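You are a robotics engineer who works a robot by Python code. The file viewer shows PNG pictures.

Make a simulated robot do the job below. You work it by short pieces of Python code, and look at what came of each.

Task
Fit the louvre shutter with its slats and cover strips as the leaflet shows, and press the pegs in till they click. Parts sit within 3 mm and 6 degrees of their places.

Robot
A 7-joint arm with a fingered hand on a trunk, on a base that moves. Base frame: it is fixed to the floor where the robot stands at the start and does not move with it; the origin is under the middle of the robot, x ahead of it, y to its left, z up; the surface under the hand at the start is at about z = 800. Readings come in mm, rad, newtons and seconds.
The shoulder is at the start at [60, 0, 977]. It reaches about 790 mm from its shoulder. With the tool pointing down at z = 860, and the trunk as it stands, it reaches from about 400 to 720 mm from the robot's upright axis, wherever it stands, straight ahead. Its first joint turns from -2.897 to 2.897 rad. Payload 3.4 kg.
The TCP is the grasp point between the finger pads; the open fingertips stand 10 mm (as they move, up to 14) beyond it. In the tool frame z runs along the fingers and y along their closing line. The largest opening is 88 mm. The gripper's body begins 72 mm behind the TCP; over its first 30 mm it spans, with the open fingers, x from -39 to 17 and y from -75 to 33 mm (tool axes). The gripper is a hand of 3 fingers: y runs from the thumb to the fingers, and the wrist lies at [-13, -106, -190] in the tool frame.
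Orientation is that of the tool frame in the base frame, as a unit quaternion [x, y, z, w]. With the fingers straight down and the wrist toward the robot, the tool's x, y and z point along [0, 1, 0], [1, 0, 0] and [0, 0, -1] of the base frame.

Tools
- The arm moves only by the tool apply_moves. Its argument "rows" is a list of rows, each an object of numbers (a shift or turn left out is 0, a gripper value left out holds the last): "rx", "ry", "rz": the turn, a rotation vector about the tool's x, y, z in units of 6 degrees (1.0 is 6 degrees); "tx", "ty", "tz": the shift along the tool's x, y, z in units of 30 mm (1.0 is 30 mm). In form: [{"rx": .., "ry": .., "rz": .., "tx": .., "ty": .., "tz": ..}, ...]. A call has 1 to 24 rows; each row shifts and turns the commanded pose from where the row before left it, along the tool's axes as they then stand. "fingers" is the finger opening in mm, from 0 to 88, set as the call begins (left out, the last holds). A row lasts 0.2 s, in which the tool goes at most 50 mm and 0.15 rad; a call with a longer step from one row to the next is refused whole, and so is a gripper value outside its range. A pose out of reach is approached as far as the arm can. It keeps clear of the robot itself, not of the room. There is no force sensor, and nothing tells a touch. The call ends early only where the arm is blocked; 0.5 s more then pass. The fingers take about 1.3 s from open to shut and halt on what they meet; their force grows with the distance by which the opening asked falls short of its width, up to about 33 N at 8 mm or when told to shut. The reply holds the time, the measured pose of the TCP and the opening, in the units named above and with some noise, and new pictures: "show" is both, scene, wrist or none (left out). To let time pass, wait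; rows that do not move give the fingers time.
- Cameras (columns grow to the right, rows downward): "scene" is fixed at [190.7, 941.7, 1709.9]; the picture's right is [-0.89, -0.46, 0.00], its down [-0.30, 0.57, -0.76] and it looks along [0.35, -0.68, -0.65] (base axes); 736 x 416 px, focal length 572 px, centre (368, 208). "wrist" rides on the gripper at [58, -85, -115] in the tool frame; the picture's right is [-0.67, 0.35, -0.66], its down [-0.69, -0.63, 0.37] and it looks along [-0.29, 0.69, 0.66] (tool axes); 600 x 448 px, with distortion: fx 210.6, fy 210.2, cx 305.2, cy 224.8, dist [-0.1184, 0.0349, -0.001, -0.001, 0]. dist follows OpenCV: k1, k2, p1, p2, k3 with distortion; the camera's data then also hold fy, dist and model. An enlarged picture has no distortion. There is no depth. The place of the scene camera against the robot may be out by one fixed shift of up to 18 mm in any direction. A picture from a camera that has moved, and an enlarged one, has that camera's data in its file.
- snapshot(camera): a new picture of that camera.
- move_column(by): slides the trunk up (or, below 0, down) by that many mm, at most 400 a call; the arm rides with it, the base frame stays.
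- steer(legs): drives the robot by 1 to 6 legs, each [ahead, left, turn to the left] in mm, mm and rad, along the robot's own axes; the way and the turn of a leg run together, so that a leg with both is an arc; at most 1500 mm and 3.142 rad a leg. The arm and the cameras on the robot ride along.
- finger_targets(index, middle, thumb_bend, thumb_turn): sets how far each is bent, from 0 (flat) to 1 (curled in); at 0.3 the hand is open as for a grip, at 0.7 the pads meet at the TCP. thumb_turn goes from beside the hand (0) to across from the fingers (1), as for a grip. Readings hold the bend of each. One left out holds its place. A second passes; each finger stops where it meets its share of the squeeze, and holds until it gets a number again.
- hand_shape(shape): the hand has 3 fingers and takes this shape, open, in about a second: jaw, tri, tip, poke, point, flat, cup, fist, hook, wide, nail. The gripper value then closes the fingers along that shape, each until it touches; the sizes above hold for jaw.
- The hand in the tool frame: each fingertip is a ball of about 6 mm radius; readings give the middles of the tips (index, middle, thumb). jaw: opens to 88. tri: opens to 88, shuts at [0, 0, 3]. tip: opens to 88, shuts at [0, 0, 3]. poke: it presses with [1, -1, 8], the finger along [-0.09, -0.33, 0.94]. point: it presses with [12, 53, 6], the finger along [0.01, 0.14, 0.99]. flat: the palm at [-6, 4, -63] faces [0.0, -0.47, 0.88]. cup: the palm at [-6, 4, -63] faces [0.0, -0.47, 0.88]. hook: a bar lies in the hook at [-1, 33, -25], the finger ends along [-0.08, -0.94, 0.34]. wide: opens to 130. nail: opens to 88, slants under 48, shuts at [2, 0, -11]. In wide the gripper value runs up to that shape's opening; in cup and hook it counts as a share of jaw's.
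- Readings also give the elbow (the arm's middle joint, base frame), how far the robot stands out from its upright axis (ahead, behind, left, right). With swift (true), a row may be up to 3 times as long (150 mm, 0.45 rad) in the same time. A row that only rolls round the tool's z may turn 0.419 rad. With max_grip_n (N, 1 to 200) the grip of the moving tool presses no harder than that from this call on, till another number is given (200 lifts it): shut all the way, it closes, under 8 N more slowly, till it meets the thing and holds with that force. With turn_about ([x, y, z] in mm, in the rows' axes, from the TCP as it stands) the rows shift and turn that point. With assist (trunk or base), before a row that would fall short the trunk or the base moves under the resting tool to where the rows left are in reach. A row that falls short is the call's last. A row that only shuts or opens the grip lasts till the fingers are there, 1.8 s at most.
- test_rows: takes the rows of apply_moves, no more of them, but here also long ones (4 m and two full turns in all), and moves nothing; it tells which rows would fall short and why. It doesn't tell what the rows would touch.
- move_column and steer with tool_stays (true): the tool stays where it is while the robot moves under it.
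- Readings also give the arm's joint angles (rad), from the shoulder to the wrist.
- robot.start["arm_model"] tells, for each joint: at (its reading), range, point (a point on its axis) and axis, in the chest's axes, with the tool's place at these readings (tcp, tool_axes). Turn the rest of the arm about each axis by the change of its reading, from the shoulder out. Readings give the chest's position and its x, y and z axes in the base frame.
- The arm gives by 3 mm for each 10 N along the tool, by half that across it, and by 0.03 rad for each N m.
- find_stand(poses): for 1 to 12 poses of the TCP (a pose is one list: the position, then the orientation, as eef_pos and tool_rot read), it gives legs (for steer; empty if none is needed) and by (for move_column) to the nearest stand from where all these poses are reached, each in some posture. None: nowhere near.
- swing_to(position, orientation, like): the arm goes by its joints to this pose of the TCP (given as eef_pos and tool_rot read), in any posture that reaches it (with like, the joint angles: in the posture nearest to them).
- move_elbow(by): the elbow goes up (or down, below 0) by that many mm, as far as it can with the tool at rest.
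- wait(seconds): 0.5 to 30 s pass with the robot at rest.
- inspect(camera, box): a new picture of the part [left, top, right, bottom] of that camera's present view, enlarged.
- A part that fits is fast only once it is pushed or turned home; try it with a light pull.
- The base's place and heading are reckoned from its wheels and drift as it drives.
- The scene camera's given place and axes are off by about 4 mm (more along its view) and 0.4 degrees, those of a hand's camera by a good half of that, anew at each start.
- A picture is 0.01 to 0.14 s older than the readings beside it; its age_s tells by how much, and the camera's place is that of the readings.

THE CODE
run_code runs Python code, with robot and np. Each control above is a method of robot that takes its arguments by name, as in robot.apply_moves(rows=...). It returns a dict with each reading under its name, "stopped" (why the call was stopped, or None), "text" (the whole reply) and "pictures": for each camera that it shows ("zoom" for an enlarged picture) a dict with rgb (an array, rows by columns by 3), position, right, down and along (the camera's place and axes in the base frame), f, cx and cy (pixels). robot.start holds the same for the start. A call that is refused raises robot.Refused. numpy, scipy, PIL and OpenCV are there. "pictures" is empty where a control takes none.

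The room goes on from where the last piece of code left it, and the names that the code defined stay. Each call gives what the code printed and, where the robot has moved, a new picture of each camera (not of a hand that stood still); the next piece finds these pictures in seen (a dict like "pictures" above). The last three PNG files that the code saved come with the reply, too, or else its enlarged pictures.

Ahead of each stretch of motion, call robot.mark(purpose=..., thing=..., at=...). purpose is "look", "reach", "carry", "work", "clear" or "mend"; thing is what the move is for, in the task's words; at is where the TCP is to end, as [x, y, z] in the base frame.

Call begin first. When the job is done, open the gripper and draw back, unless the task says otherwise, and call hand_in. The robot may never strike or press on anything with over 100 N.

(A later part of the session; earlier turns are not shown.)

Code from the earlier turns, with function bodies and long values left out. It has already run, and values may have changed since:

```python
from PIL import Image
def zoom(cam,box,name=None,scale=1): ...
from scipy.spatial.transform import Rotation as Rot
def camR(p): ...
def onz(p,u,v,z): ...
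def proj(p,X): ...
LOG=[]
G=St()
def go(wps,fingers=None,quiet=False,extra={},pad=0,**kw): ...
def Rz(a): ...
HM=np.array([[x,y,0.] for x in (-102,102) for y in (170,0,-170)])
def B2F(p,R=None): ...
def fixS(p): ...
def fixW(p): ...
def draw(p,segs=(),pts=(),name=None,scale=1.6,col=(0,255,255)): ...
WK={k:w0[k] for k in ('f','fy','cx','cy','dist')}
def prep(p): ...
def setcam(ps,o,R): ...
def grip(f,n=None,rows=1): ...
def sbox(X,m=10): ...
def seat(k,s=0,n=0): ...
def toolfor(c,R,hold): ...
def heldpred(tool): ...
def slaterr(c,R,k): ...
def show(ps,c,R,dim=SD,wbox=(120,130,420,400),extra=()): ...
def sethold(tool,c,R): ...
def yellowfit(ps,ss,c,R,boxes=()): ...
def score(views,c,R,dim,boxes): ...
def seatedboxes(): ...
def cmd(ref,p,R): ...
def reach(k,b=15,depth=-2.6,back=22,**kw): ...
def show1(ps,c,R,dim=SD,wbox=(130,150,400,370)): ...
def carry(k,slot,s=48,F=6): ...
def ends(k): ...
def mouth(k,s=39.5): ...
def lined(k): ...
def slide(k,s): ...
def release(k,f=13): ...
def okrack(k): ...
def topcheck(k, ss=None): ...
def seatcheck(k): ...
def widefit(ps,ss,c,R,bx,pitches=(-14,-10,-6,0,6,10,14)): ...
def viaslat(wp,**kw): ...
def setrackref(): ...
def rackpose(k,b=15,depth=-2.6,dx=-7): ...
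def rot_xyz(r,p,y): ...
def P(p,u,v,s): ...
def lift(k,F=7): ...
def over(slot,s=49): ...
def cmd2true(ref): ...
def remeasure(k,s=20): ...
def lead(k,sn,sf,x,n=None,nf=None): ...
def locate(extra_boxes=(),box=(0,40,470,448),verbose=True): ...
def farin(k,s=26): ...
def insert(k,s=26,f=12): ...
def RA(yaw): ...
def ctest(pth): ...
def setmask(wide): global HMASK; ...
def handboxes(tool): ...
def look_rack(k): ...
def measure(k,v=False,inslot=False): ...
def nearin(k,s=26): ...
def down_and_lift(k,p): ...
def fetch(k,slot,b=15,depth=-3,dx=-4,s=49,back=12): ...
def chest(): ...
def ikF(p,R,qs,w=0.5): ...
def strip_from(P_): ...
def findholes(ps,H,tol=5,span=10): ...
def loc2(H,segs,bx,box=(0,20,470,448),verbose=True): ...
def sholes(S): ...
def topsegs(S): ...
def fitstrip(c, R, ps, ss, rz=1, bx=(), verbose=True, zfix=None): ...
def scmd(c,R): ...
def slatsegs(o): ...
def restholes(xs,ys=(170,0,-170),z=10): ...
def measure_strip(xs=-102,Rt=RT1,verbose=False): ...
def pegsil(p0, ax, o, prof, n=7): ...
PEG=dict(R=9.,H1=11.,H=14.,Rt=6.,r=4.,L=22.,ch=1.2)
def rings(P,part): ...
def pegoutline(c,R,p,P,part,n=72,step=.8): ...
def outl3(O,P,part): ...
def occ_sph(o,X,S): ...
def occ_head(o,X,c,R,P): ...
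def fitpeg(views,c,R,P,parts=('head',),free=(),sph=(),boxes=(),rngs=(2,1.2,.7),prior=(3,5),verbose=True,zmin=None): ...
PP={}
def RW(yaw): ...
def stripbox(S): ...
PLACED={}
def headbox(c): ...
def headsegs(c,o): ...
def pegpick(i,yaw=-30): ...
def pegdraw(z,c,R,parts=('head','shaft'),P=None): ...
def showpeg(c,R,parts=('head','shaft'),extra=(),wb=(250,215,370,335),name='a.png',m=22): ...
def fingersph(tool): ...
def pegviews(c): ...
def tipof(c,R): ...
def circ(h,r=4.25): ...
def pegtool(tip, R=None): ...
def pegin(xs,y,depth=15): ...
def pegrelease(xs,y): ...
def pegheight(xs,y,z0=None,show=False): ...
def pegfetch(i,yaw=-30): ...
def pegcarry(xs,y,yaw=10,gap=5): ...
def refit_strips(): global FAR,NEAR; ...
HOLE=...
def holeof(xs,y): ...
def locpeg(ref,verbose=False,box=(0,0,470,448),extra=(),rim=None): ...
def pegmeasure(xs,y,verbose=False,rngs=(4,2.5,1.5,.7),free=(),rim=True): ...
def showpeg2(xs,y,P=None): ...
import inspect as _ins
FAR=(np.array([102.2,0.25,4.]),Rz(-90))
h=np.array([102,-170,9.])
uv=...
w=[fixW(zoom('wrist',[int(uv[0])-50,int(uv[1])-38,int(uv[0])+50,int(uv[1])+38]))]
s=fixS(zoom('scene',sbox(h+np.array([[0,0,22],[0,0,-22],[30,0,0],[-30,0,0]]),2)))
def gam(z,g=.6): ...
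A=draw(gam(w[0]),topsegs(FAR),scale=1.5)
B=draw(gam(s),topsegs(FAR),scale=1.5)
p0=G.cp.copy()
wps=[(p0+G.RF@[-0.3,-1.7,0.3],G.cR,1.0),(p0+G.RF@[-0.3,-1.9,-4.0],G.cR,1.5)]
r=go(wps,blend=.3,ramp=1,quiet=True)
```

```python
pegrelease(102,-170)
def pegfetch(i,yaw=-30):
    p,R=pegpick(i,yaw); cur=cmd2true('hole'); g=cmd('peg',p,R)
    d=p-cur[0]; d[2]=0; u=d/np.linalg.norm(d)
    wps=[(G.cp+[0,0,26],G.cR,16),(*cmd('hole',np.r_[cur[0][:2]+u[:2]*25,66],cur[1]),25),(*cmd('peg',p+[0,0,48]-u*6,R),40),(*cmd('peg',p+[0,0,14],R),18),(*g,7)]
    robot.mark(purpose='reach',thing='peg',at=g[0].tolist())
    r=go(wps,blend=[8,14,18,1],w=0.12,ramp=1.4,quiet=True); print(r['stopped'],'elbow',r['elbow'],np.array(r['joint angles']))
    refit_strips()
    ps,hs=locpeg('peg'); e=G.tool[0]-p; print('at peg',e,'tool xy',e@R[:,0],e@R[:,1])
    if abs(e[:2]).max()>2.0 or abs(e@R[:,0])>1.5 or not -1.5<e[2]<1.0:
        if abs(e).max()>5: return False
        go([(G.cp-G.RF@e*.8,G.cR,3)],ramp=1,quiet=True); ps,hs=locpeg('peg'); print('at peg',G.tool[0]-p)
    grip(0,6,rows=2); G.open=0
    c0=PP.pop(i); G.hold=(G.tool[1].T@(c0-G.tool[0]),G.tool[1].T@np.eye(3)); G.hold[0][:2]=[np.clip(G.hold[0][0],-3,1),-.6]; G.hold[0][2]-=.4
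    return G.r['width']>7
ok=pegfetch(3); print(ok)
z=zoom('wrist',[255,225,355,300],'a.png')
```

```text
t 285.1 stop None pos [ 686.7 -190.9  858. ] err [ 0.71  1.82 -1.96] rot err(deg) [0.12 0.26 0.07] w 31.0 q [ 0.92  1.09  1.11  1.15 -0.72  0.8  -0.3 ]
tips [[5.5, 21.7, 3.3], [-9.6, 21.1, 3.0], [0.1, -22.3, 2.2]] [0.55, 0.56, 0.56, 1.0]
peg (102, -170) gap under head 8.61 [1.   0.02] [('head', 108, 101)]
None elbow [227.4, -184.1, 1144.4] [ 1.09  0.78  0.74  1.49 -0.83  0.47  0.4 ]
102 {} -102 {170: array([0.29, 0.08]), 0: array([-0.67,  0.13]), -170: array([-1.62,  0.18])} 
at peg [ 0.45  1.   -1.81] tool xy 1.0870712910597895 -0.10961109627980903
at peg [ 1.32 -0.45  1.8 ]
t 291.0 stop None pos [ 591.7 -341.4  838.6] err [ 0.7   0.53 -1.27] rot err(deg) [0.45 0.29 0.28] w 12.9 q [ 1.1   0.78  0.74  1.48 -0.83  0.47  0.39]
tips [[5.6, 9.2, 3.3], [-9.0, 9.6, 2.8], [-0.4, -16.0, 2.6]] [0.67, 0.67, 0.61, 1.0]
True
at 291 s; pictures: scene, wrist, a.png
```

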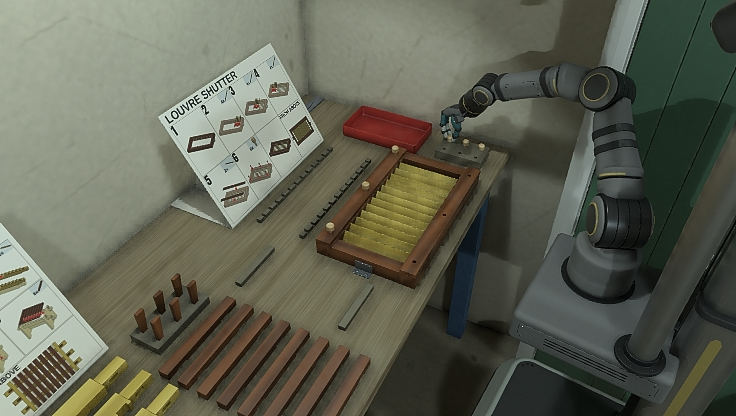

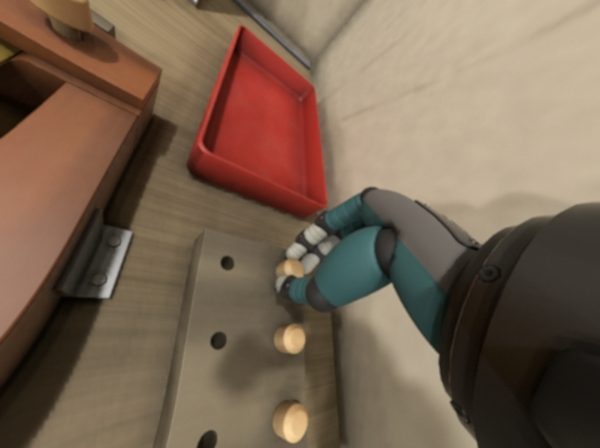

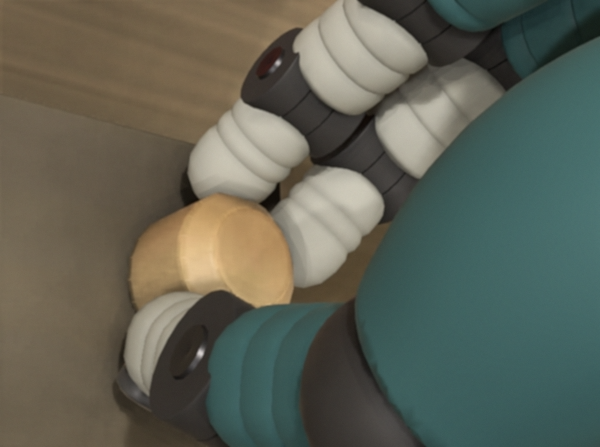

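```python
pegcarry(-102,0); pegmeasure(-102,0,verbose=True); showpeg2(-102,0); print(G.r['fingertips'])
```

```text
None elbow [106.5, -95.7, 1223.1] [ 2.07  0.39  2.11  2.42 -0.51  0.31  0.14] 11.5
cam [ 0.21 -0.66  0.42] [0.1  0.09 0.05] n 795 inl 715 med 0.1 holes [-0.13  0.08 -0.11  0.02]
cam [-0.08  0.12 -0.1 ] [-0.01 -0.02 -0.01] n 871 inl 834 med 0.09 holes [-0.05  0.08 -0.05  0.  ]
peg [-104.95    1.7    39.28] axis [-0.03  0.03  1.  ] {} [('head', 30, 25), ('shaft', 44, 44), ('head', 55, 45), ('shaft', 72, 57)]
holes 2 tip-hole [-1.56  0.91  7.8 ] head [-2.95  1.7  30.28] tilt [-1.83  1.69] hold [-1.91 -1.96 12.3 ] [('head', 30, 25), ('shaft', 44, 44), ('head', 55, 45), ('shaft', 72, 57)]
[[5.6, 9.2, 3.3], [-9.9, 7.7, 2.3], [-0.2, -15.8, 3.7]]
at 295 s; pictures: scene, wrist, a.png
```

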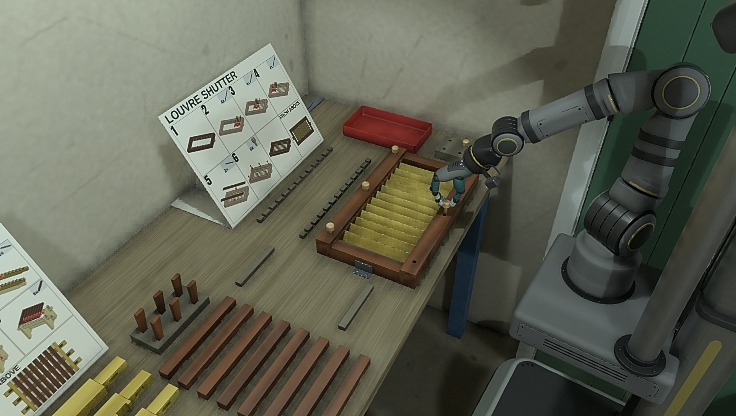

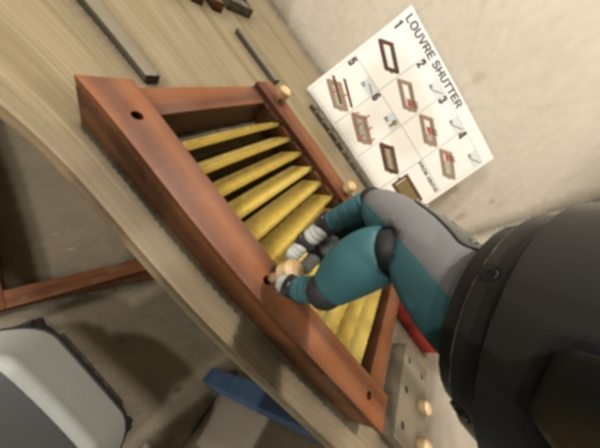

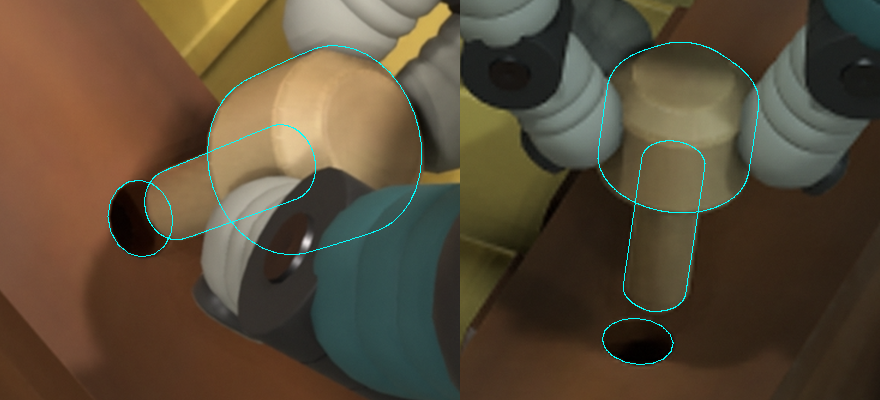

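```python
pegin(-102,0); pegmeasure(-102,0,rim=False); showpeg2(-102,0)
```

```text
None [[4.6, 7.6, 2.6], [-8.5, 8.5, 3.5], [-1.1, -14.2, 2.1]]
holes 2 tip-hole [ 8.51  5.18 -8.56] head [ 1.96 -0.37 12.41] tilt [-14.96 -14.46] hold [-2.01  0.04  7.84] [('head', 30, 26), ('head', 51, 37), ('shaft', 8, 5)]
at 297 s; pictures: scene, wrist, a.png
```

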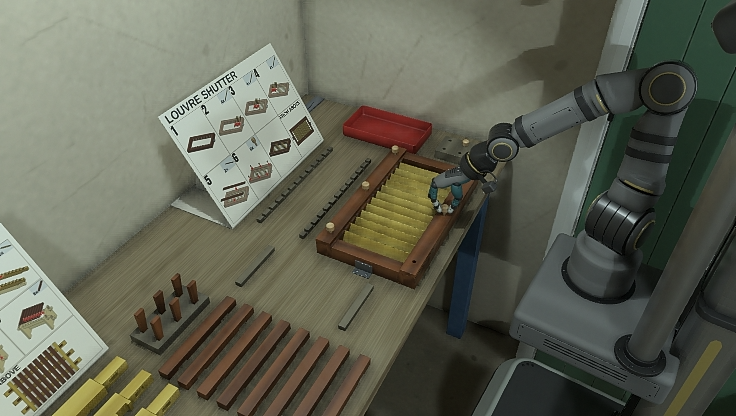

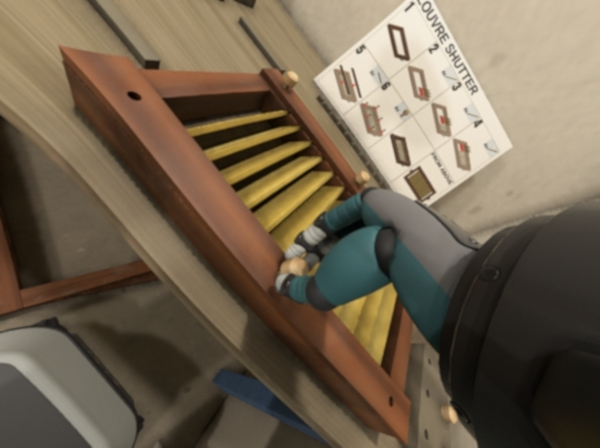

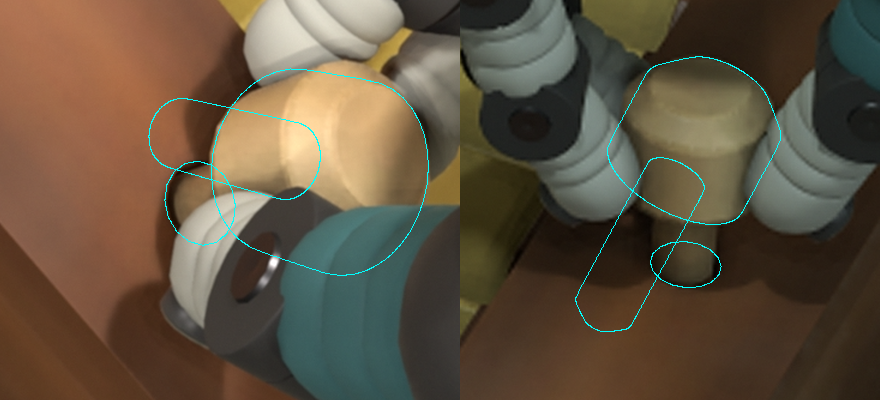

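```python
def pegin_fit(xs,y,gaps=(7,10,13.5),show=True):
    best=None; V=pegviews(np.array([xs,y,9+11.]))
    for g in gaps:
        c,R,P_=fitpeg(V,np.array([xs,y,9+g]),np.eye(3),PEG,('head','shaft'),sph=fingersph(G.tool),rngs=(2.5,1.5,1.,.7),prior=(2,.8),verbose=False,zmin=9.6)
        q=sum(t[2] for t in G.pinl); print(g,'head',c-[xs,y,9],'tilt',np.degrees(R[:2,2]),'tip',tipof(c,R)-[xs,y,9],G.pinl)
        if best is None or q>best[0]: best=(q,c,R)
    _,c,R=best; G.c,G.R=c,R; G.hold=(G.tool[1].T@(c-G.tool[0]),G.tool[1].T@R); print('hold',G.hold[0],'tool',G.tool[0]-[xs,y,9])
    if show: showpeg2(xs,y)
pegin_fit(-102,0); refit_strips()
```

```text
7 head [ 1.31 -4.76  2.81] tilt [ 5.35 17.31] tip [ -0.8  -11.56 -18.53] [('head', 18, 12), ('head', 17, 10)]
10 head [ 0.31 -1.08 12.32] tilt [ 1.36 -4.11] tip [ -0.22   0.53 -10.12] [('head', 38, 37), ('shaft', 1, 0), ('head', 47, 47), ('shaft', 12, 12)]
13.5 head [ 0.28 -1.02 12.32] tilt [ 1.54 -4.81] tip [ -0.32   0.87 -10.1 ] [('head', 38, 36), ('shaft', 1, 0), ('head', 47, 47), ('shaft', 12, 12)]
hold [-2.41 -1.71  7.93] tool [ 1.67  1.4  20.29]
102 {} -102 {170: array([0.49, 0.07])}
at 297 s; pictures: a.png
```

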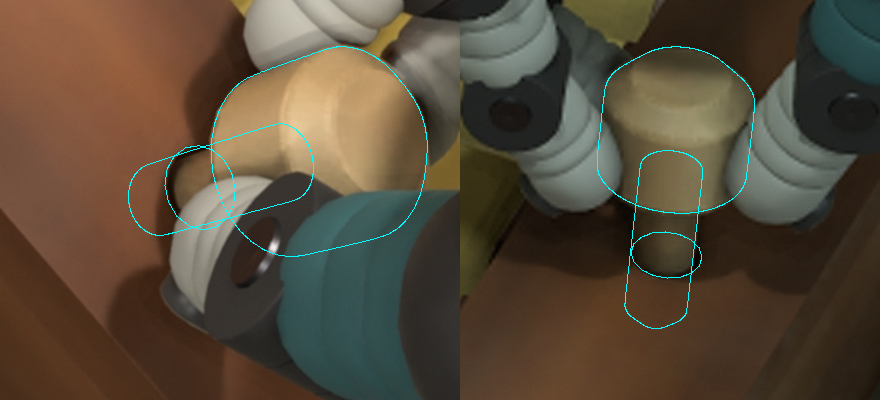

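```python
def pegease(xs,y,dz=-3.5,k=1.3):
    e=G.c-[xs,y,9]; p0=G.cp.copy(); d=np.r_[-e[:2]*k,0]
    wps=[(p0+G.RF@(d+[0,0,.4]),G.cR,1.0),(p0+G.RF@(d+[0,0,dz]),G.cR,1.5)]
    robot.mark(purpose='work',thing='peg',at=wps[-1][0].tolist())
    r=go(wps,blend=.3,ramp=1,quiet=True); print(r['stopped'],r['fingertips'])
    pegloc(xs,y)
def pegloc(xs,y):
    c=np.array([xs,y,20.]); R=np.eye(3)
    locpeg('hole',extra=[(c-R[:,2]*11,R,(9,9,24)),(c+[0,0,6],R,(20,20,16))]); pegin_fit(xs,y,gaps=(8,10.5,13))
pegease(-102,0)
```

```text
None [[4.6, 7.6, 2.6], [-8.5, 8.5, 3.5], [-1.1, -14.2, 2.1]]
8 head [ 0.32 -0.04 10.28] tilt [0.22 1.41] tip [  0.23  -0.59 -12.21] [('head', 36, 36), ('head', 46, 44), ('shaft', 6, 6)]
10.5 head [ 0.32 -0.04 10.3 ] tilt [0.22 1.72] tip [  0.23  -0.72 -12.19] [('head', 36, 36), ('head', 46, 43), ('shaft', 6, 6)]
13 head [ 0.33 -0.04 10.3 ] tilt [0.14 1.65] tip [  0.28  -0.69 -12.19] [('head', 36, 36), ('head', 46, 43), ('shaft', 5, 5)]
hold [-2.88 -1.68  7.66] tool [ 1.55  2.92 18.  ]
at 298 s; pictures: scene, wrist, a.png
```

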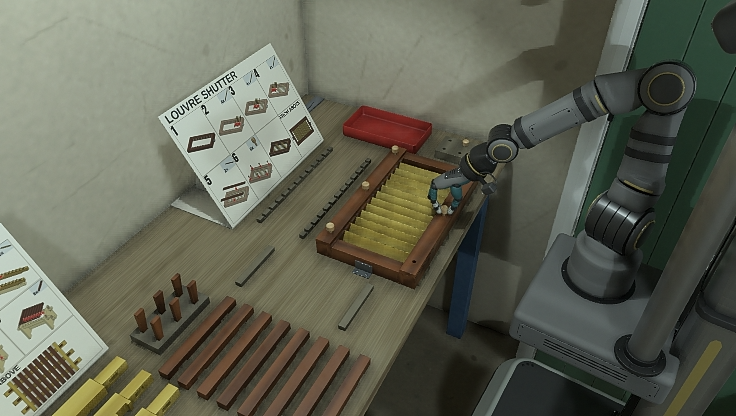

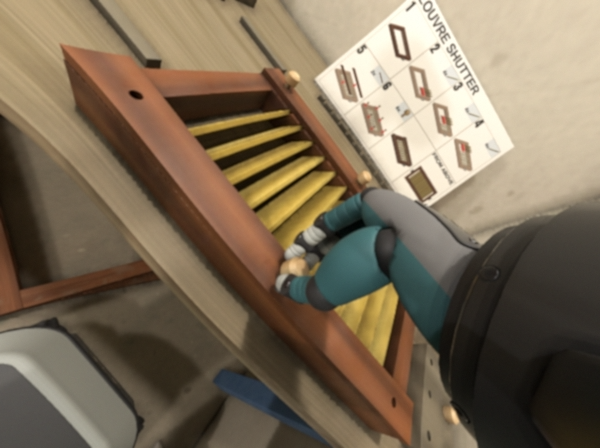

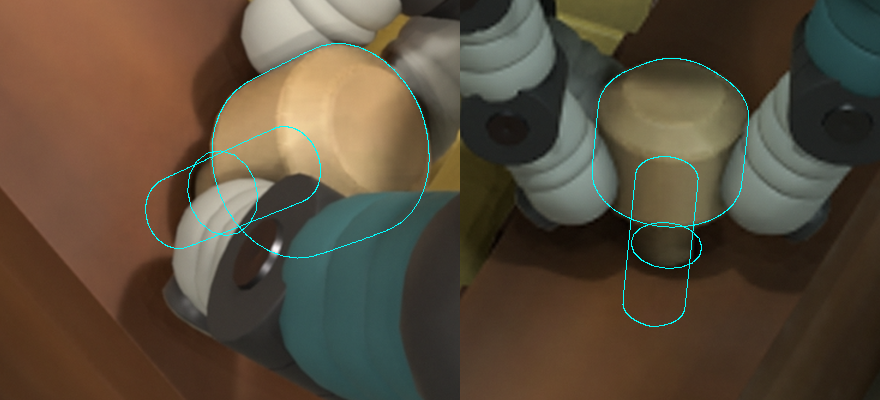

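```python
pegrelease(-102,0)
ok=pegfetch(4); print(ok)
for k in list(PLACED): pegheight(*k)
z=zoom('wrist',[255,225,355,300],'a.png')
```

```text
t 299.9 stop None pos [483.5 -14.9 859.7] err [-0.3   1.79  1.03] rot err(deg) [0.34 0.17 0.11] w 30.6 q [ 1.86  0.34  1.87  2.42 -0.45  0.24  0.07]
tips [[5.1, 20.6, 4.0], [-8.8, 21.3, 2.9], [-0.4, -22.8, 1.6]] [0.56, 0.56, 0.57, 1.0]
peg (-102, 0) gap under head 9.06 [0.25 0.04] [('head', 108, 108)]
None elbow [197.4, -169.6, 1172.1] [ 1.21  0.64  0.72  1.71 -0.77  0.34  0.38]
102 {} -102 {170: array([0.51, 0.06]), -170: array([-1.34,  0.19])} 
at peg [ 0.19  0.39 -0.86] tool xy 0.4350439742006299 -0.03491402249486319
t 305.1 stop None pos [ 545.4 -339.4  835.7] err [ 0.84  1.94 -2.37] rot err(deg) [0.51 0.11 0.13] w 7.9 q [ 1.21  0.64  0.73  1.71 -0.77  0.34  0.37]
tips [[5.9, 8.3, 3.6], [-8.7, 9.1, 3.5], [-0.2, -15.4, 3.1]] [0.66, 0.67, 0.64, 1.0]
True
peg (102, 0) gap under head 6.55 [0.16 0.04] [('head', 108, 108)]
peg (102, 170) gap under head 7.94 [0.34 0.06] [('head', 108, 108)]
peg (102, -170) gap under head 8.62 [1.   0.02] [('head', 108, 104)]
peg (-102, 0) gap under head 9.06 [0.27 0.03] [('head', 108, 108)]
at 305 s; pictures: scene, wrist, a.png
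```

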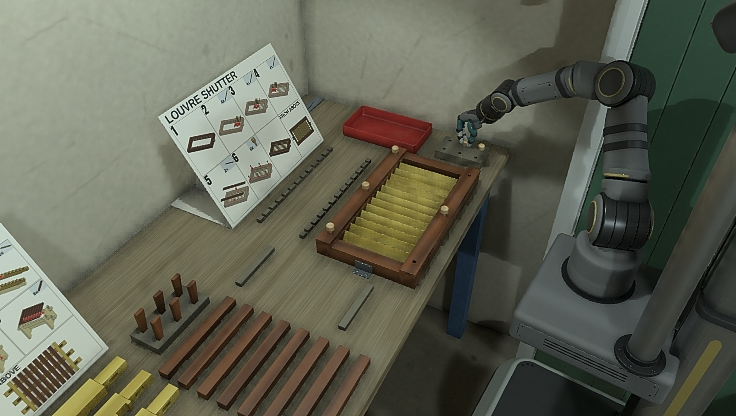

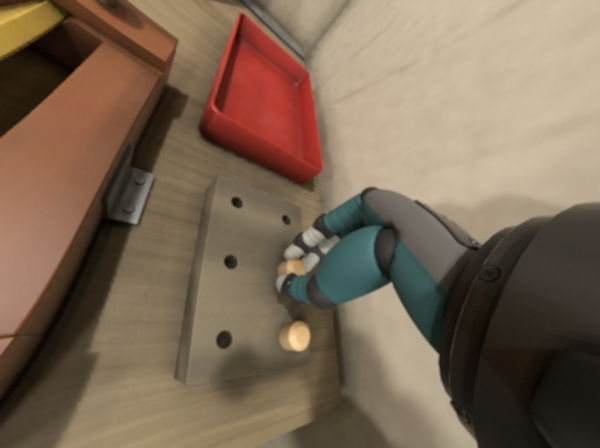

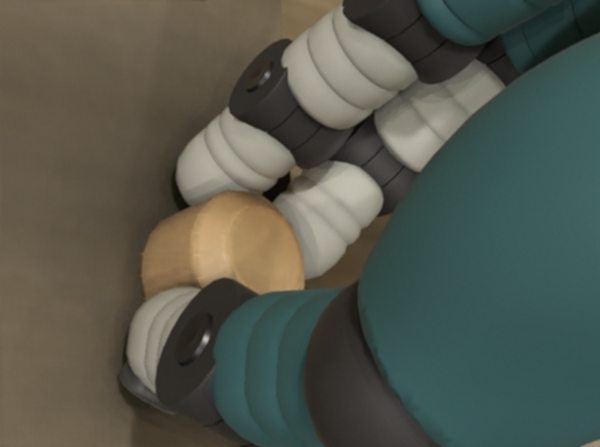

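```python
pegcarry(-102,170,gap=4); pegmeasure(-102,170,verbose=True); showpeg2(-102,170); print(G.r['fingertips'])
```

```text
None elbow [156.3, -14.3, 1238.0] [ 1.53  0.07  2.13  2.29 -0.77  0.36  0.97] 0.0
cam [ 1.02 -0.95 -0.29] [ 0.05 -0.02 -0.08] n 526 inl 465 med 0.1 holes []
cam [-0.16  0.18 -0.17] [-0.03 -0.03  0.  ] n 593 inl 560 med 0.07 holes []
peg [-98.59 167.56  32.17] axis [ 0.04 -0.1   0.99] {} [('shaft', 35, 18), ('head', 1, 1), ('shaft', 35, 25)]
holes 0 tip-hole [ 1.98 -0.24  0.8 ] head [ 3.41 -2.44 23.17] tilt [ 2.34 -5.77] hold [-6.43  1.21 12.72] [('shaft', 35, 18), ('head', 1, 1), ('shaft', 35, 25)]
[[5.1, 0.3, 3.1], [-8.8, 1.0, 3.1], [-2.3, -5.5, 2.8]]
at 312 s; pictures: scene, wrist, a.png
```

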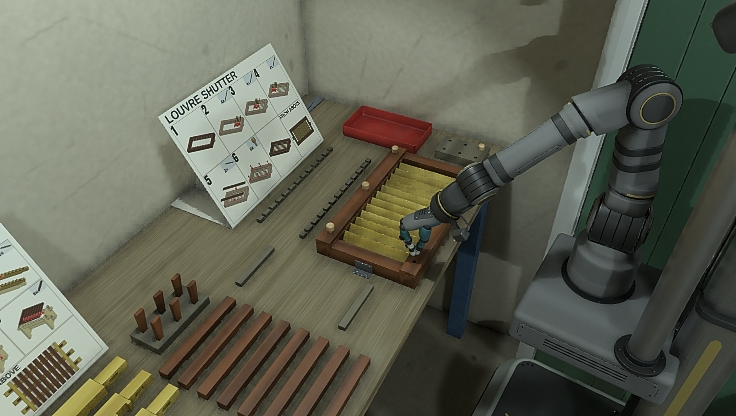

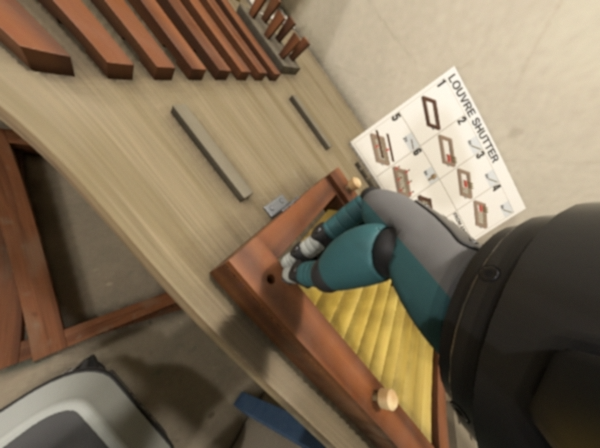

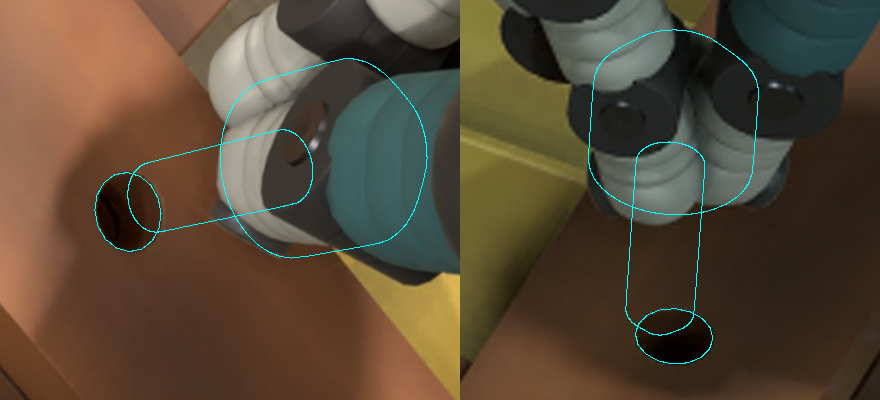

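```python
for cp,cR,r in LOG[-4:]: print(r['time'] if 'time' in r else '',B2F(cp),r['width'],r['fingertips'])
z=zoom('scene',[400,100,540,200],'a.png',1.4)
z=zoom('scene',[330,140,500,290],'b.png',1.4)
z=zoom('scene',[400,180,640,416],'c.png',1.4)
```

```text
[-100.28    1.99   28.24] 11.6 [[4.6, 7.6, 2.6], [-8.5, 8.5, 3.5], [-1.1, -14.2, 2.1]]
 [-100.69    3.4    24.74] 11.5 [[4.6, 7.6, 2.6], [-8.5, 8.5, 3.5], [-1.1, -14.2, 2.1]]
 [ -38.92 -321.06    4.32] 31.1 [[5.1, 20.6, 4.0], [-8.8, 21.3, 2.9], [-0.4, -22.8, 1.6]]
 [-101.39  173.54   44.37] 0.0 [[5.1, 0.3, 3.1], [-8.8, 1.0, 3.1], [-2.3, -5.5, 2.8]]
at 315 s; pictures: a.png, b.png, c.png
```

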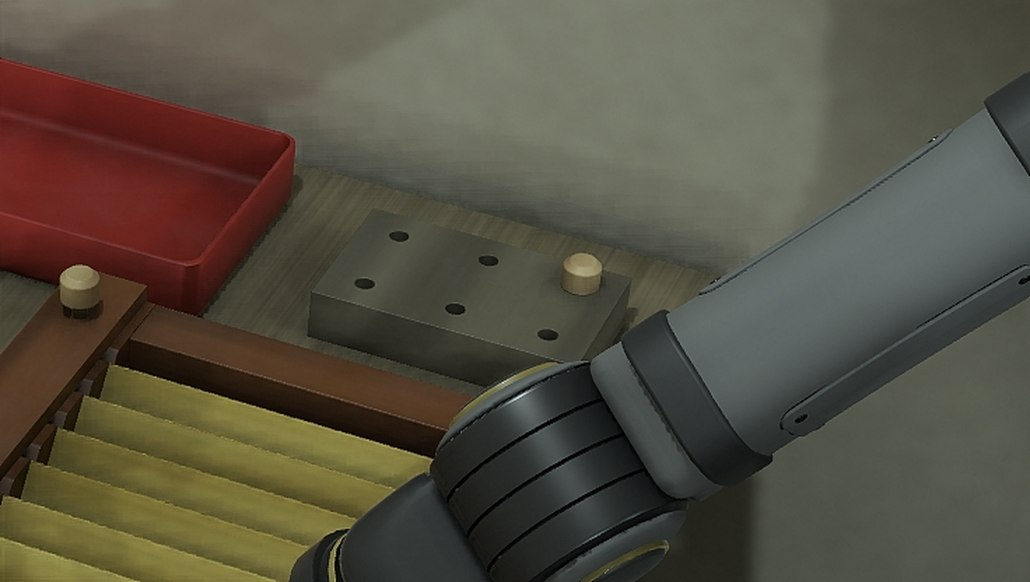

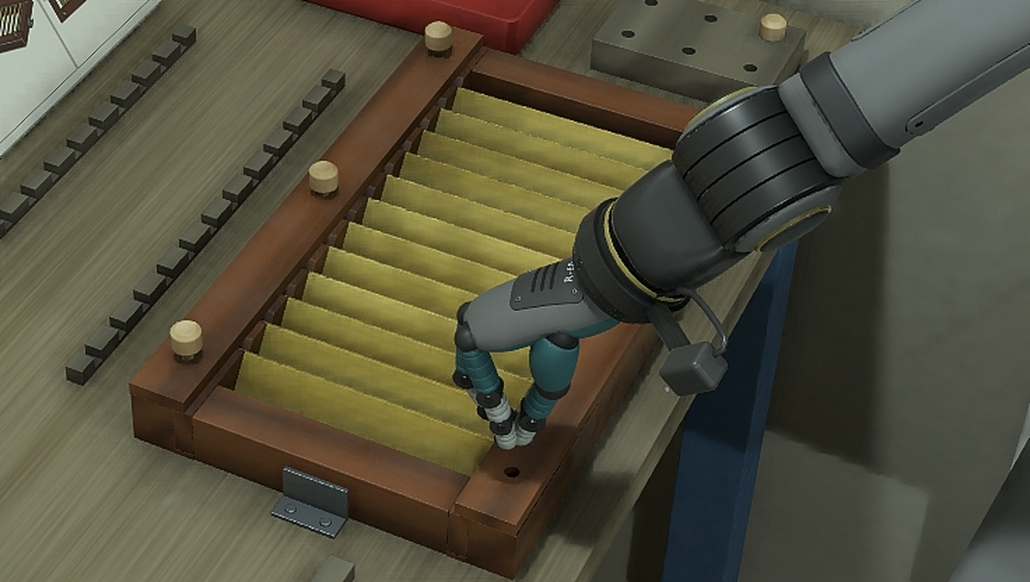

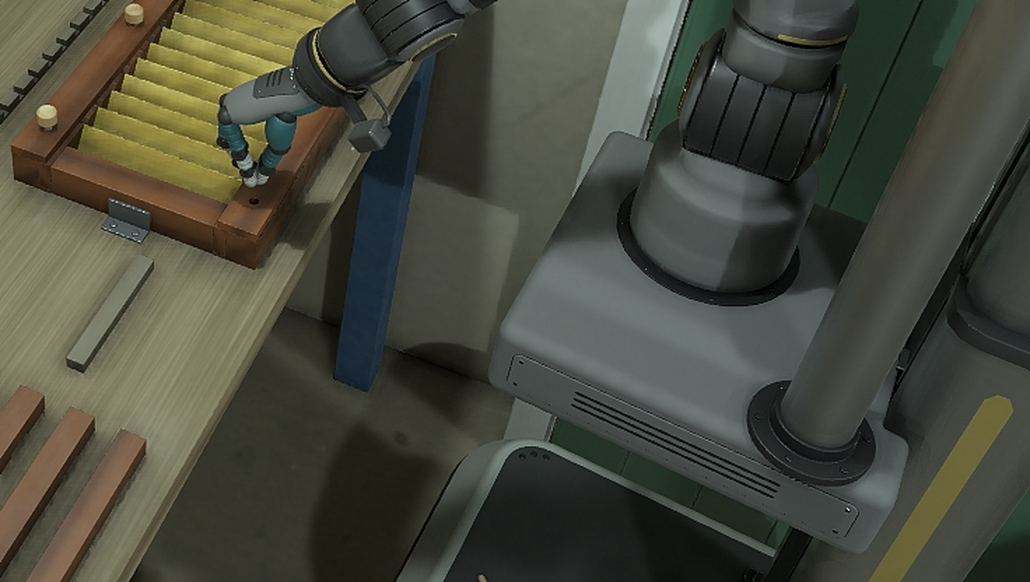

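```python
z=zoom('scene',[470,380,540,416],'a.png',1.0); ZS=z
w=robot.snapshot(camera='wrist')['pictures']['wrist']; Image.fromarray(w['rgb']).resize((1200,896),Image.LANCZOS).save('b.png')
z=zoom('wrist',[0,300,200,448],'c.png',1.4)
print(G.r['text'])
```

```text
t: 310.3
eef_pos: [484.4, 154.7, 878.8]
tool_rot: [0.643, 0.766, -0.002, -0.001]
width: 0.0
shape: jaw
bend: [0.71, 0.71, 0.7, 1.0]
fingertips: [[5.1, 0.3, 3.1], [-8.8, 1.0, 3.1], [-2.3, -5.5, 2.8]]
joint angles: [1.532, 0.075, 2.128, 2.293, -0.771, 0.361, 0.967]
elbow: [156.3, -14.3, 1238.0]
joints allow a turn about the tool's z of: [3.142, 0.0]
trunk travel left (down, up): [-450.0, 140.0]
robot x, y, heading: [69.6, -4.2, -0.094]
stands out: [438.0, 271.0, 251.0, 259.0]
chest position: [69.0, -3.6, 977.6]
chest axes: [[0.9956, -0.0934, 0.0005], [0.0934, 0.9956, -0.0007], [-0.0005, 0.0008, 1.0]]
at 318 s; pictures: a.png, b.png, c.png
```

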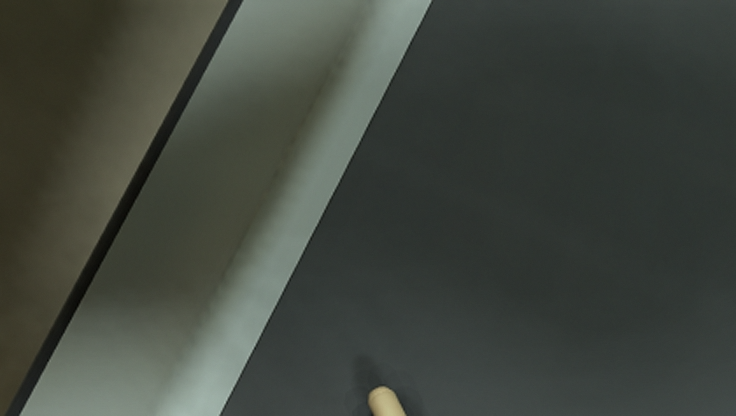

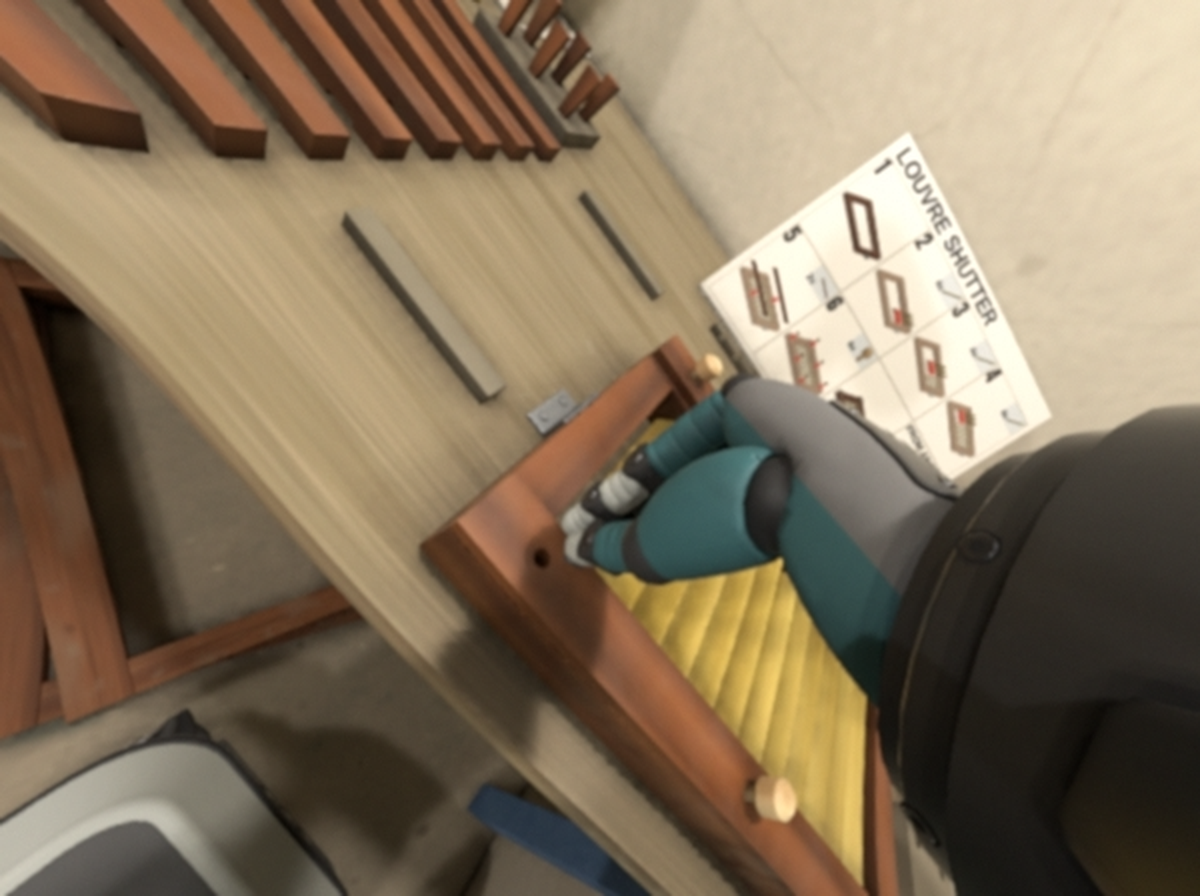

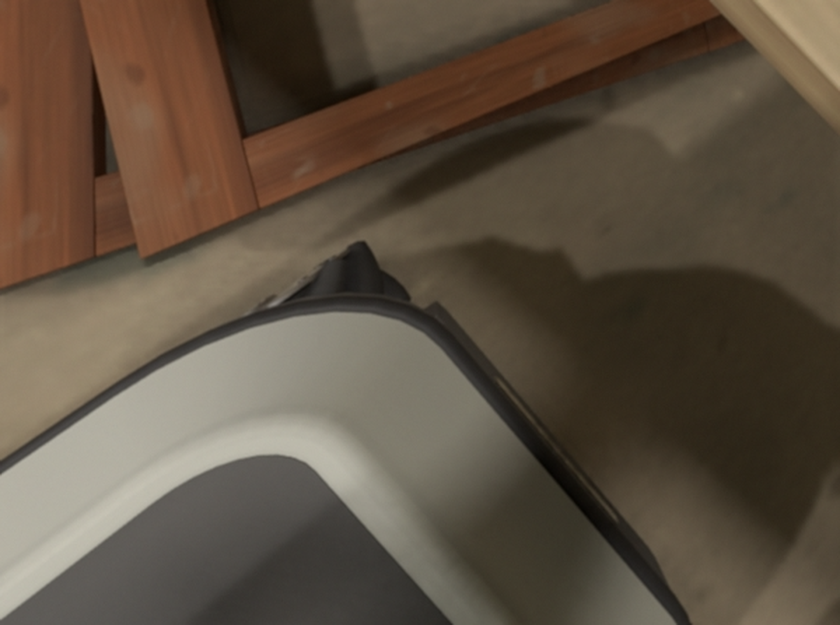

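```python
import time
ims=[]
for i in range(3):
    z=zoom('scene',[470,380,540,416]); ims.append(z['rgb'][216:,200:560]); time.sleep(.6)
Image.fromarray(np.hstack(ims)).save('a.png')
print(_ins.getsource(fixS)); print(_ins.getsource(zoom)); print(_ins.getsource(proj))
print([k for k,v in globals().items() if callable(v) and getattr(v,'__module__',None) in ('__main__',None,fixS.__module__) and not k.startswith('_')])
print(robot.start['arm_model'])
```

```text
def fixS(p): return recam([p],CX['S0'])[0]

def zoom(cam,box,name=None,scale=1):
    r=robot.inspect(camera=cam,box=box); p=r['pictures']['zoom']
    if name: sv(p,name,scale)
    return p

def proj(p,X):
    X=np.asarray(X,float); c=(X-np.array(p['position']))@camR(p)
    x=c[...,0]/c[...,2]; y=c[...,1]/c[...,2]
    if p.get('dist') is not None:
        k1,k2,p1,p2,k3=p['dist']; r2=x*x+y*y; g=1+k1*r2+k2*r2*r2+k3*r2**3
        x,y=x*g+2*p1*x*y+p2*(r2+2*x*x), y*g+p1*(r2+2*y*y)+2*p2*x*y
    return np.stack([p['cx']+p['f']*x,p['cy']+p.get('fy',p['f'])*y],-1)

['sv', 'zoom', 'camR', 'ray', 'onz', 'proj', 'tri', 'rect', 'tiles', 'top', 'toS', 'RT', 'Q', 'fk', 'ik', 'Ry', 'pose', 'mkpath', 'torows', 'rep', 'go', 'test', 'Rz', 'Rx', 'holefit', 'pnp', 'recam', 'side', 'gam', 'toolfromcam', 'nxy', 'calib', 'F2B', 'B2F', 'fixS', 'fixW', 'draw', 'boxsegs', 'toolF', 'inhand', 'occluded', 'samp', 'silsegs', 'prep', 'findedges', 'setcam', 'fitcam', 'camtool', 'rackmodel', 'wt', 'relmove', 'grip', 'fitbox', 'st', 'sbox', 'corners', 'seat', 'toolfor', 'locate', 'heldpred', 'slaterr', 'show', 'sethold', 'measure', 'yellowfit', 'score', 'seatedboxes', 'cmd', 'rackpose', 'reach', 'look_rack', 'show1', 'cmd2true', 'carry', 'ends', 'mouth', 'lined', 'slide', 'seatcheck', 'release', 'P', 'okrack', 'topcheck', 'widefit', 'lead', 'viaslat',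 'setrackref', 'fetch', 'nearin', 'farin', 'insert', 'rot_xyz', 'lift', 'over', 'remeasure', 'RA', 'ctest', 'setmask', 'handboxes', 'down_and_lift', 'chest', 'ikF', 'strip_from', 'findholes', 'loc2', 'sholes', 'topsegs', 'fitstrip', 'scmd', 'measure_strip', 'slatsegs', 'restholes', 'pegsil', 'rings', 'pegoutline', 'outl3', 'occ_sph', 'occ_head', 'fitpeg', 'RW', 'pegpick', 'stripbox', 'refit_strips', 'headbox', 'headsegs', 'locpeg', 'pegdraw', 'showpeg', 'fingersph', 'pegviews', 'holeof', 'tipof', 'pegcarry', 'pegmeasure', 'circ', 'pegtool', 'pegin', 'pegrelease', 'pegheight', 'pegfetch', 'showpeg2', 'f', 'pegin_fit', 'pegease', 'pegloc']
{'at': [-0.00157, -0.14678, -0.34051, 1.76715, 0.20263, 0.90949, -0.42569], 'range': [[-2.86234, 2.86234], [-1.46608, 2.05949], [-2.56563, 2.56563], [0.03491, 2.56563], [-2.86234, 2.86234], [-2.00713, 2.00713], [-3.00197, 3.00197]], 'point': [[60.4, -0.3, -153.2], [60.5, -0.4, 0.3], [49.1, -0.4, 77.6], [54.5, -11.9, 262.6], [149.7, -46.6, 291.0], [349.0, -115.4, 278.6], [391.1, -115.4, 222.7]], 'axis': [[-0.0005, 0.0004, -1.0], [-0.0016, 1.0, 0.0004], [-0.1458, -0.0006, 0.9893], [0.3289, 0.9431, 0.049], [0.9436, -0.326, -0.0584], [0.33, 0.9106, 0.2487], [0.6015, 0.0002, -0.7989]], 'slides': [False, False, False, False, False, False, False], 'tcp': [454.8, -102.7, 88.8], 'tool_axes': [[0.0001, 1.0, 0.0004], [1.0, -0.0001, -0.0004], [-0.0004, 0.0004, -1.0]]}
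at 322 s; pictures: a.png
```

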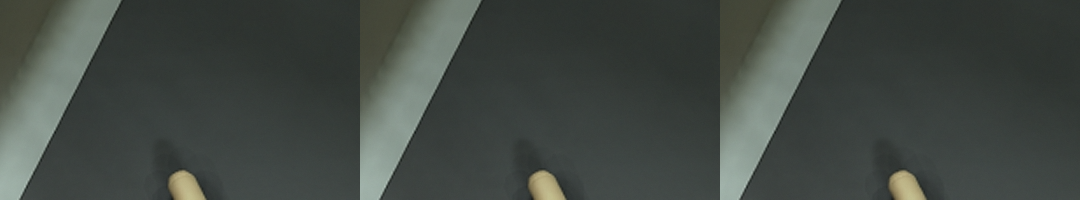

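```python
zs=zoom('scene',[470,380,540,416]); zw=zoom('wrist',[0,300,200,448]); print(zs['rgb'].shape,zw['rgb'].shape)
zb=zoom('scene',[450,220,736,416],'a.png',1.6)
```

```text
(416, 736, 3) (447, 600, 3)
at 324 s; pictures: a.png
```

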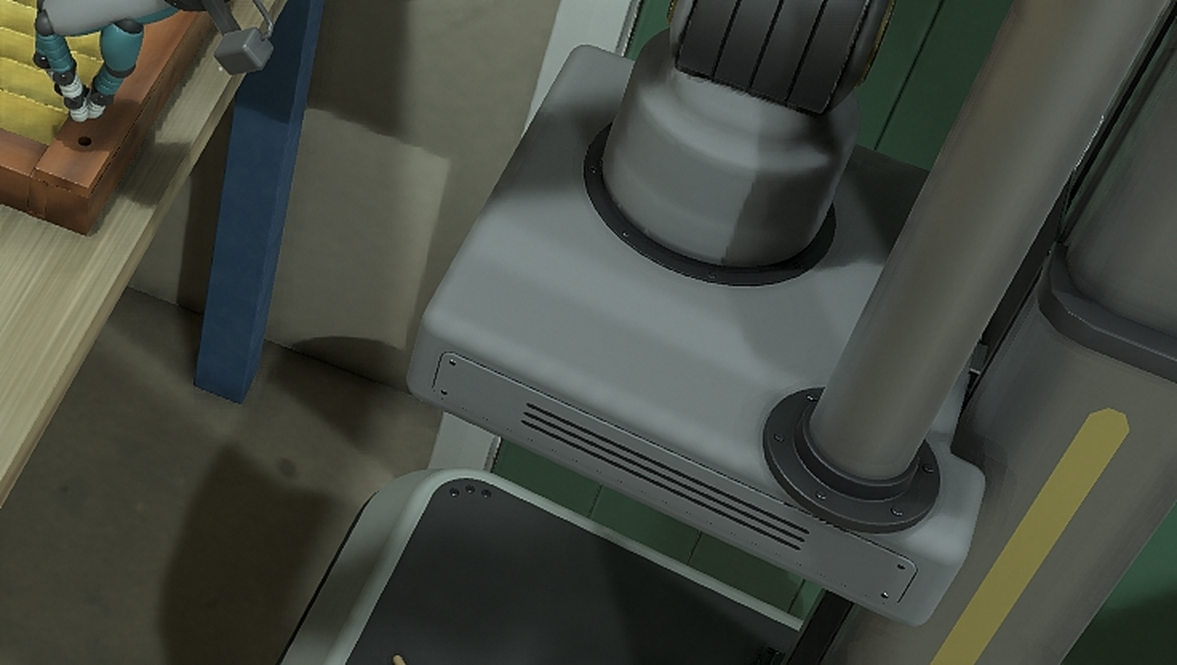

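```python
cp_,cR_=chest(); O=np.array([cp_[0],cp_[1],0.]); RB=Rot.from_euler('z',-0.0936).as_matrix()
def toR(X): return RB.T@(np.array(X)-O)
def fromR(X): return O+RB@np.array(X,float)
def sb(u,v,z): return toR(onz(zb,u/1.6,v/1.6,z))
for z in (200,240,260,280,300,320,360):
    a=[toR(onz(zs,u,v,z)) for u,v in ((432,0),(220,415))]; b=[toR(onz(zw,u/1.4,v/1.4,z)) for u,v in ((325,480),(447,623),(0,620),(190,482))]
    print(z,'scene front',np.round([x[:2] for x in a]).tolist(),'right',sb(600,533,z).round()[:2],sb(790,625,z).round()[:2],'wrist',np.round([x[:2] for x in b]).tolist(),'peg',toR(onz(zs,381,395,z+9)).round())
for z in (700,720,740,760,780):
    print(z,'ring',sb(586,165,z).round(),sb(835,235,z).round(),'top corners',sb(425,318,z).round(),sb(578,46,z).round(),sb(958,570,z).round(),'pole',sb(852,455,z).round())
```

```text
200 scene front [[203.0, -114.0], [203.0, 39.0]] right [  63. -202.] [-102. -202.] wrist [[176.0, 106.0], [174.0, -6.0], [86.0, 157.0], [145.0, 153.0]] peg [167.  15. 209.]
240 scene front [[199.0, -86.0], [198.0, 63.0]] right [  62. -172.] [ -99. -171.] wrist [[182.0, 112.0], [180.0, 6.0], [97.0, 160.0], [153.0, 157.0]] peg [164.  40. 249.]
260 scene front [[197.0, -72.0], [196.0, 75.0]] right [  62. -156.] [ -97. -156.] wrist [[185.0, 115.0], [184.0, 12.0], [102.0, 162.0], [157.0, 159.0]] peg [162.  53. 269.]
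280 scene front [[194.0, -58.0], [194.0, 87.0]] right [  61. -141.] [ -95. -140.] wrist [[188.0, 119.0], [187.0, 18.0], [108.0, 164.0], [161.0, 161.0]] peg [160.  65. 289.]
300 scene front [[192.0, -44.0], [191.0, 100.0]] right [  61. -126.] [ -94. -125.] wrist [[191.0, 122.0], [190.0, 24.0], [113.0, 166.0], [165.0, 163.0]] peg [158.  78. 309.]
320 scene front [[190.0, -30.0], [189.0, 112.0]] right [  61. -111.] [ -92. -110.] wrist [[195.0, 125.0], [193.0, 30.0], [118.0, 168.0], [169.0, 165.0]] peg [157.  90. 329.]
360 scene front [[185.0, -1.0], [185.0, 136.0]] right [ 60. -80.] [-88. -79.] wrist [[201.0, 131.0], [200.0, 42.0], [129.0, 171.0], [177.0, 168.0]] peg [153. 115. 369.]
700 ring [ 158. -111.  700.] [  -8. -139.  700.] top corners [202.  83. 700.] [ 203. -230.  700.] [-131.   91.  700.] pole [-60.  41. 700.]
720 ring [155. -90. 720.] [  -7. -117.  720.] top corners [199. 100. 720.] [ 200. -207.  720.] [-128.  108.  720.] pole [-58.  60. 720.]
740 ring [153. -69. 740.] [ -6. -96. 740.] top corners [195. 117. 740.] [ 196. -183.  740.] [-125.  125.  740.] pole [-57.  78. 740.]
760 ring [150. -48. 760.] [ -6. -74. 760.] top corners [192. 134. 760.] [ 193. -160.  760.] [-122.  142.  760.] pole [-55.  96. 760.]
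780 ring [148. -27. 780.] [ -5. -52. 780.] top corners [189. 151. 780.] [ 190. -136.  780.] [-118.  159.  780.] pole [-53. 114. 780.]
at 324 s; pictures: none, as the robot has not moved
```

```python
def pegpick(i,yaw=-30):
    R=RW(yaw); return PP[i]+[0,0,13.2]+R@[2.2,0.3,0],R
i=5; p,R=pegpick(i,-30); cur=cmd2true('hole'); g=cmd('peg',p,R)
d=p-cur[0]; d[2]=0; u=d/np.linalg.norm(d)
wps=[(*cmd('hole',np.r_[cur[0][:2]+u[:2]*25,68],cur[1]),25),(*cmd('peg',p+[0,0,56]-u*6,R),40),(*cmd('peg',p+[0,0,14],R),18),(*g,7)]
robot.mark(purpose='reach',thing='peg',at=g[0].tolist())
r=go(wps,fingers=31,blend=[14,18,1],w=0.12,ramp=1.4,quiet=True); G.open=31; print(r['stopped'],'elbow',r['elbow'],np.array(r['joint angles']))
refit_strips()
ps,hs=locpeg('peg',verbose=True); e=G.tool[0]-p; print('at peg',e,'tool xy',e@R[:,0],e@R[:,1])
z=zoom('wrist',[255,225,355,300],'a.png')
```

```text
None elbow [126.5, -205.8, 1149.2] [ 1.64  0.79  1.16  1.86 -1.23  0.48  0.59]
102 {} -102 {170: array([0.51, 0.06]), -170: array([-1.34,  0.19])} 
cam [ 0.63 -1.85  1.43] [0.09 0.43 0.14] n 215 inl 164 med 0.09 holes []
at peg [-0.83 -1.43 -0.32] tool xy -1.6551399356559586 -0.0007329934548981749
at 328 s; pictures: scene, wrist, a.png
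```

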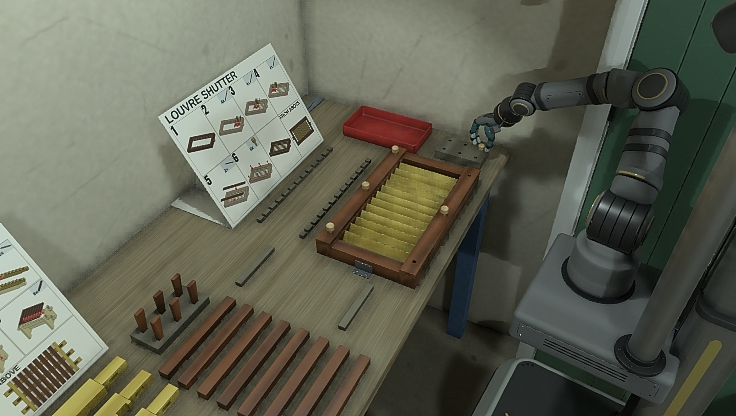

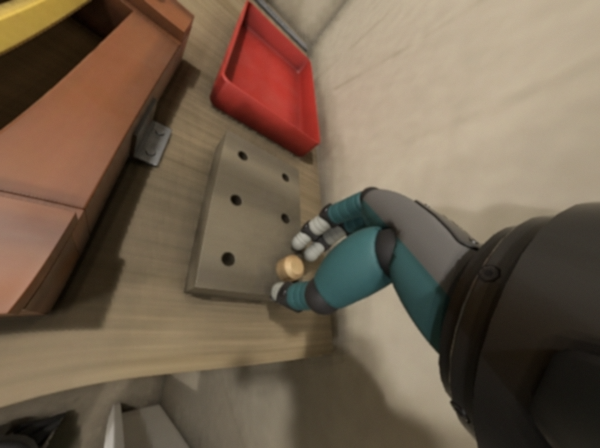

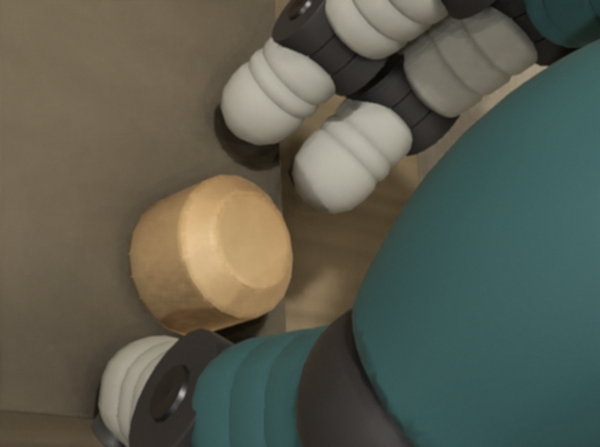

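```python
go([(G.cp+G.RF@(R[:,0]*1.0+[0,0,.3]),G.cR,3)],ramp=1,quiet=True)
grip(0,6,rows=2); G.open=0
ps,hs=locpeg('peg'); c0=PP[5]; print('peg in tool',G.tool[1].T@(c0-G.tool[0]))
ims=[zoom('wrist',[255,225,355,300])['rgb'] for k in range(2)]
Image.fromarray(np.hstack(ims)).save('a.png')
r=robot.snapshot(camera='scene'); print(r['text'])
```

```text
t 330.1 stop None pos [ 498.8 -339.9  838. ] err [-1.07  1.03 -2.04] rot err(deg) [0.1  0.21 0.2 ] w 8.5 q [ 1.64  0.78  1.17  1.86 -1.23  0.48  0.59]
tips [[4.7, 12.4, 2.9], [-8.9, 10.4, 4.5], [0.0, -12.2, 2.9]] [0.64, 0.65, 0.67, 1.0]
peg in tool [-1.34  0.14 13.71]
taken
at 330 s; pictures: scene, wrist, a.png
```

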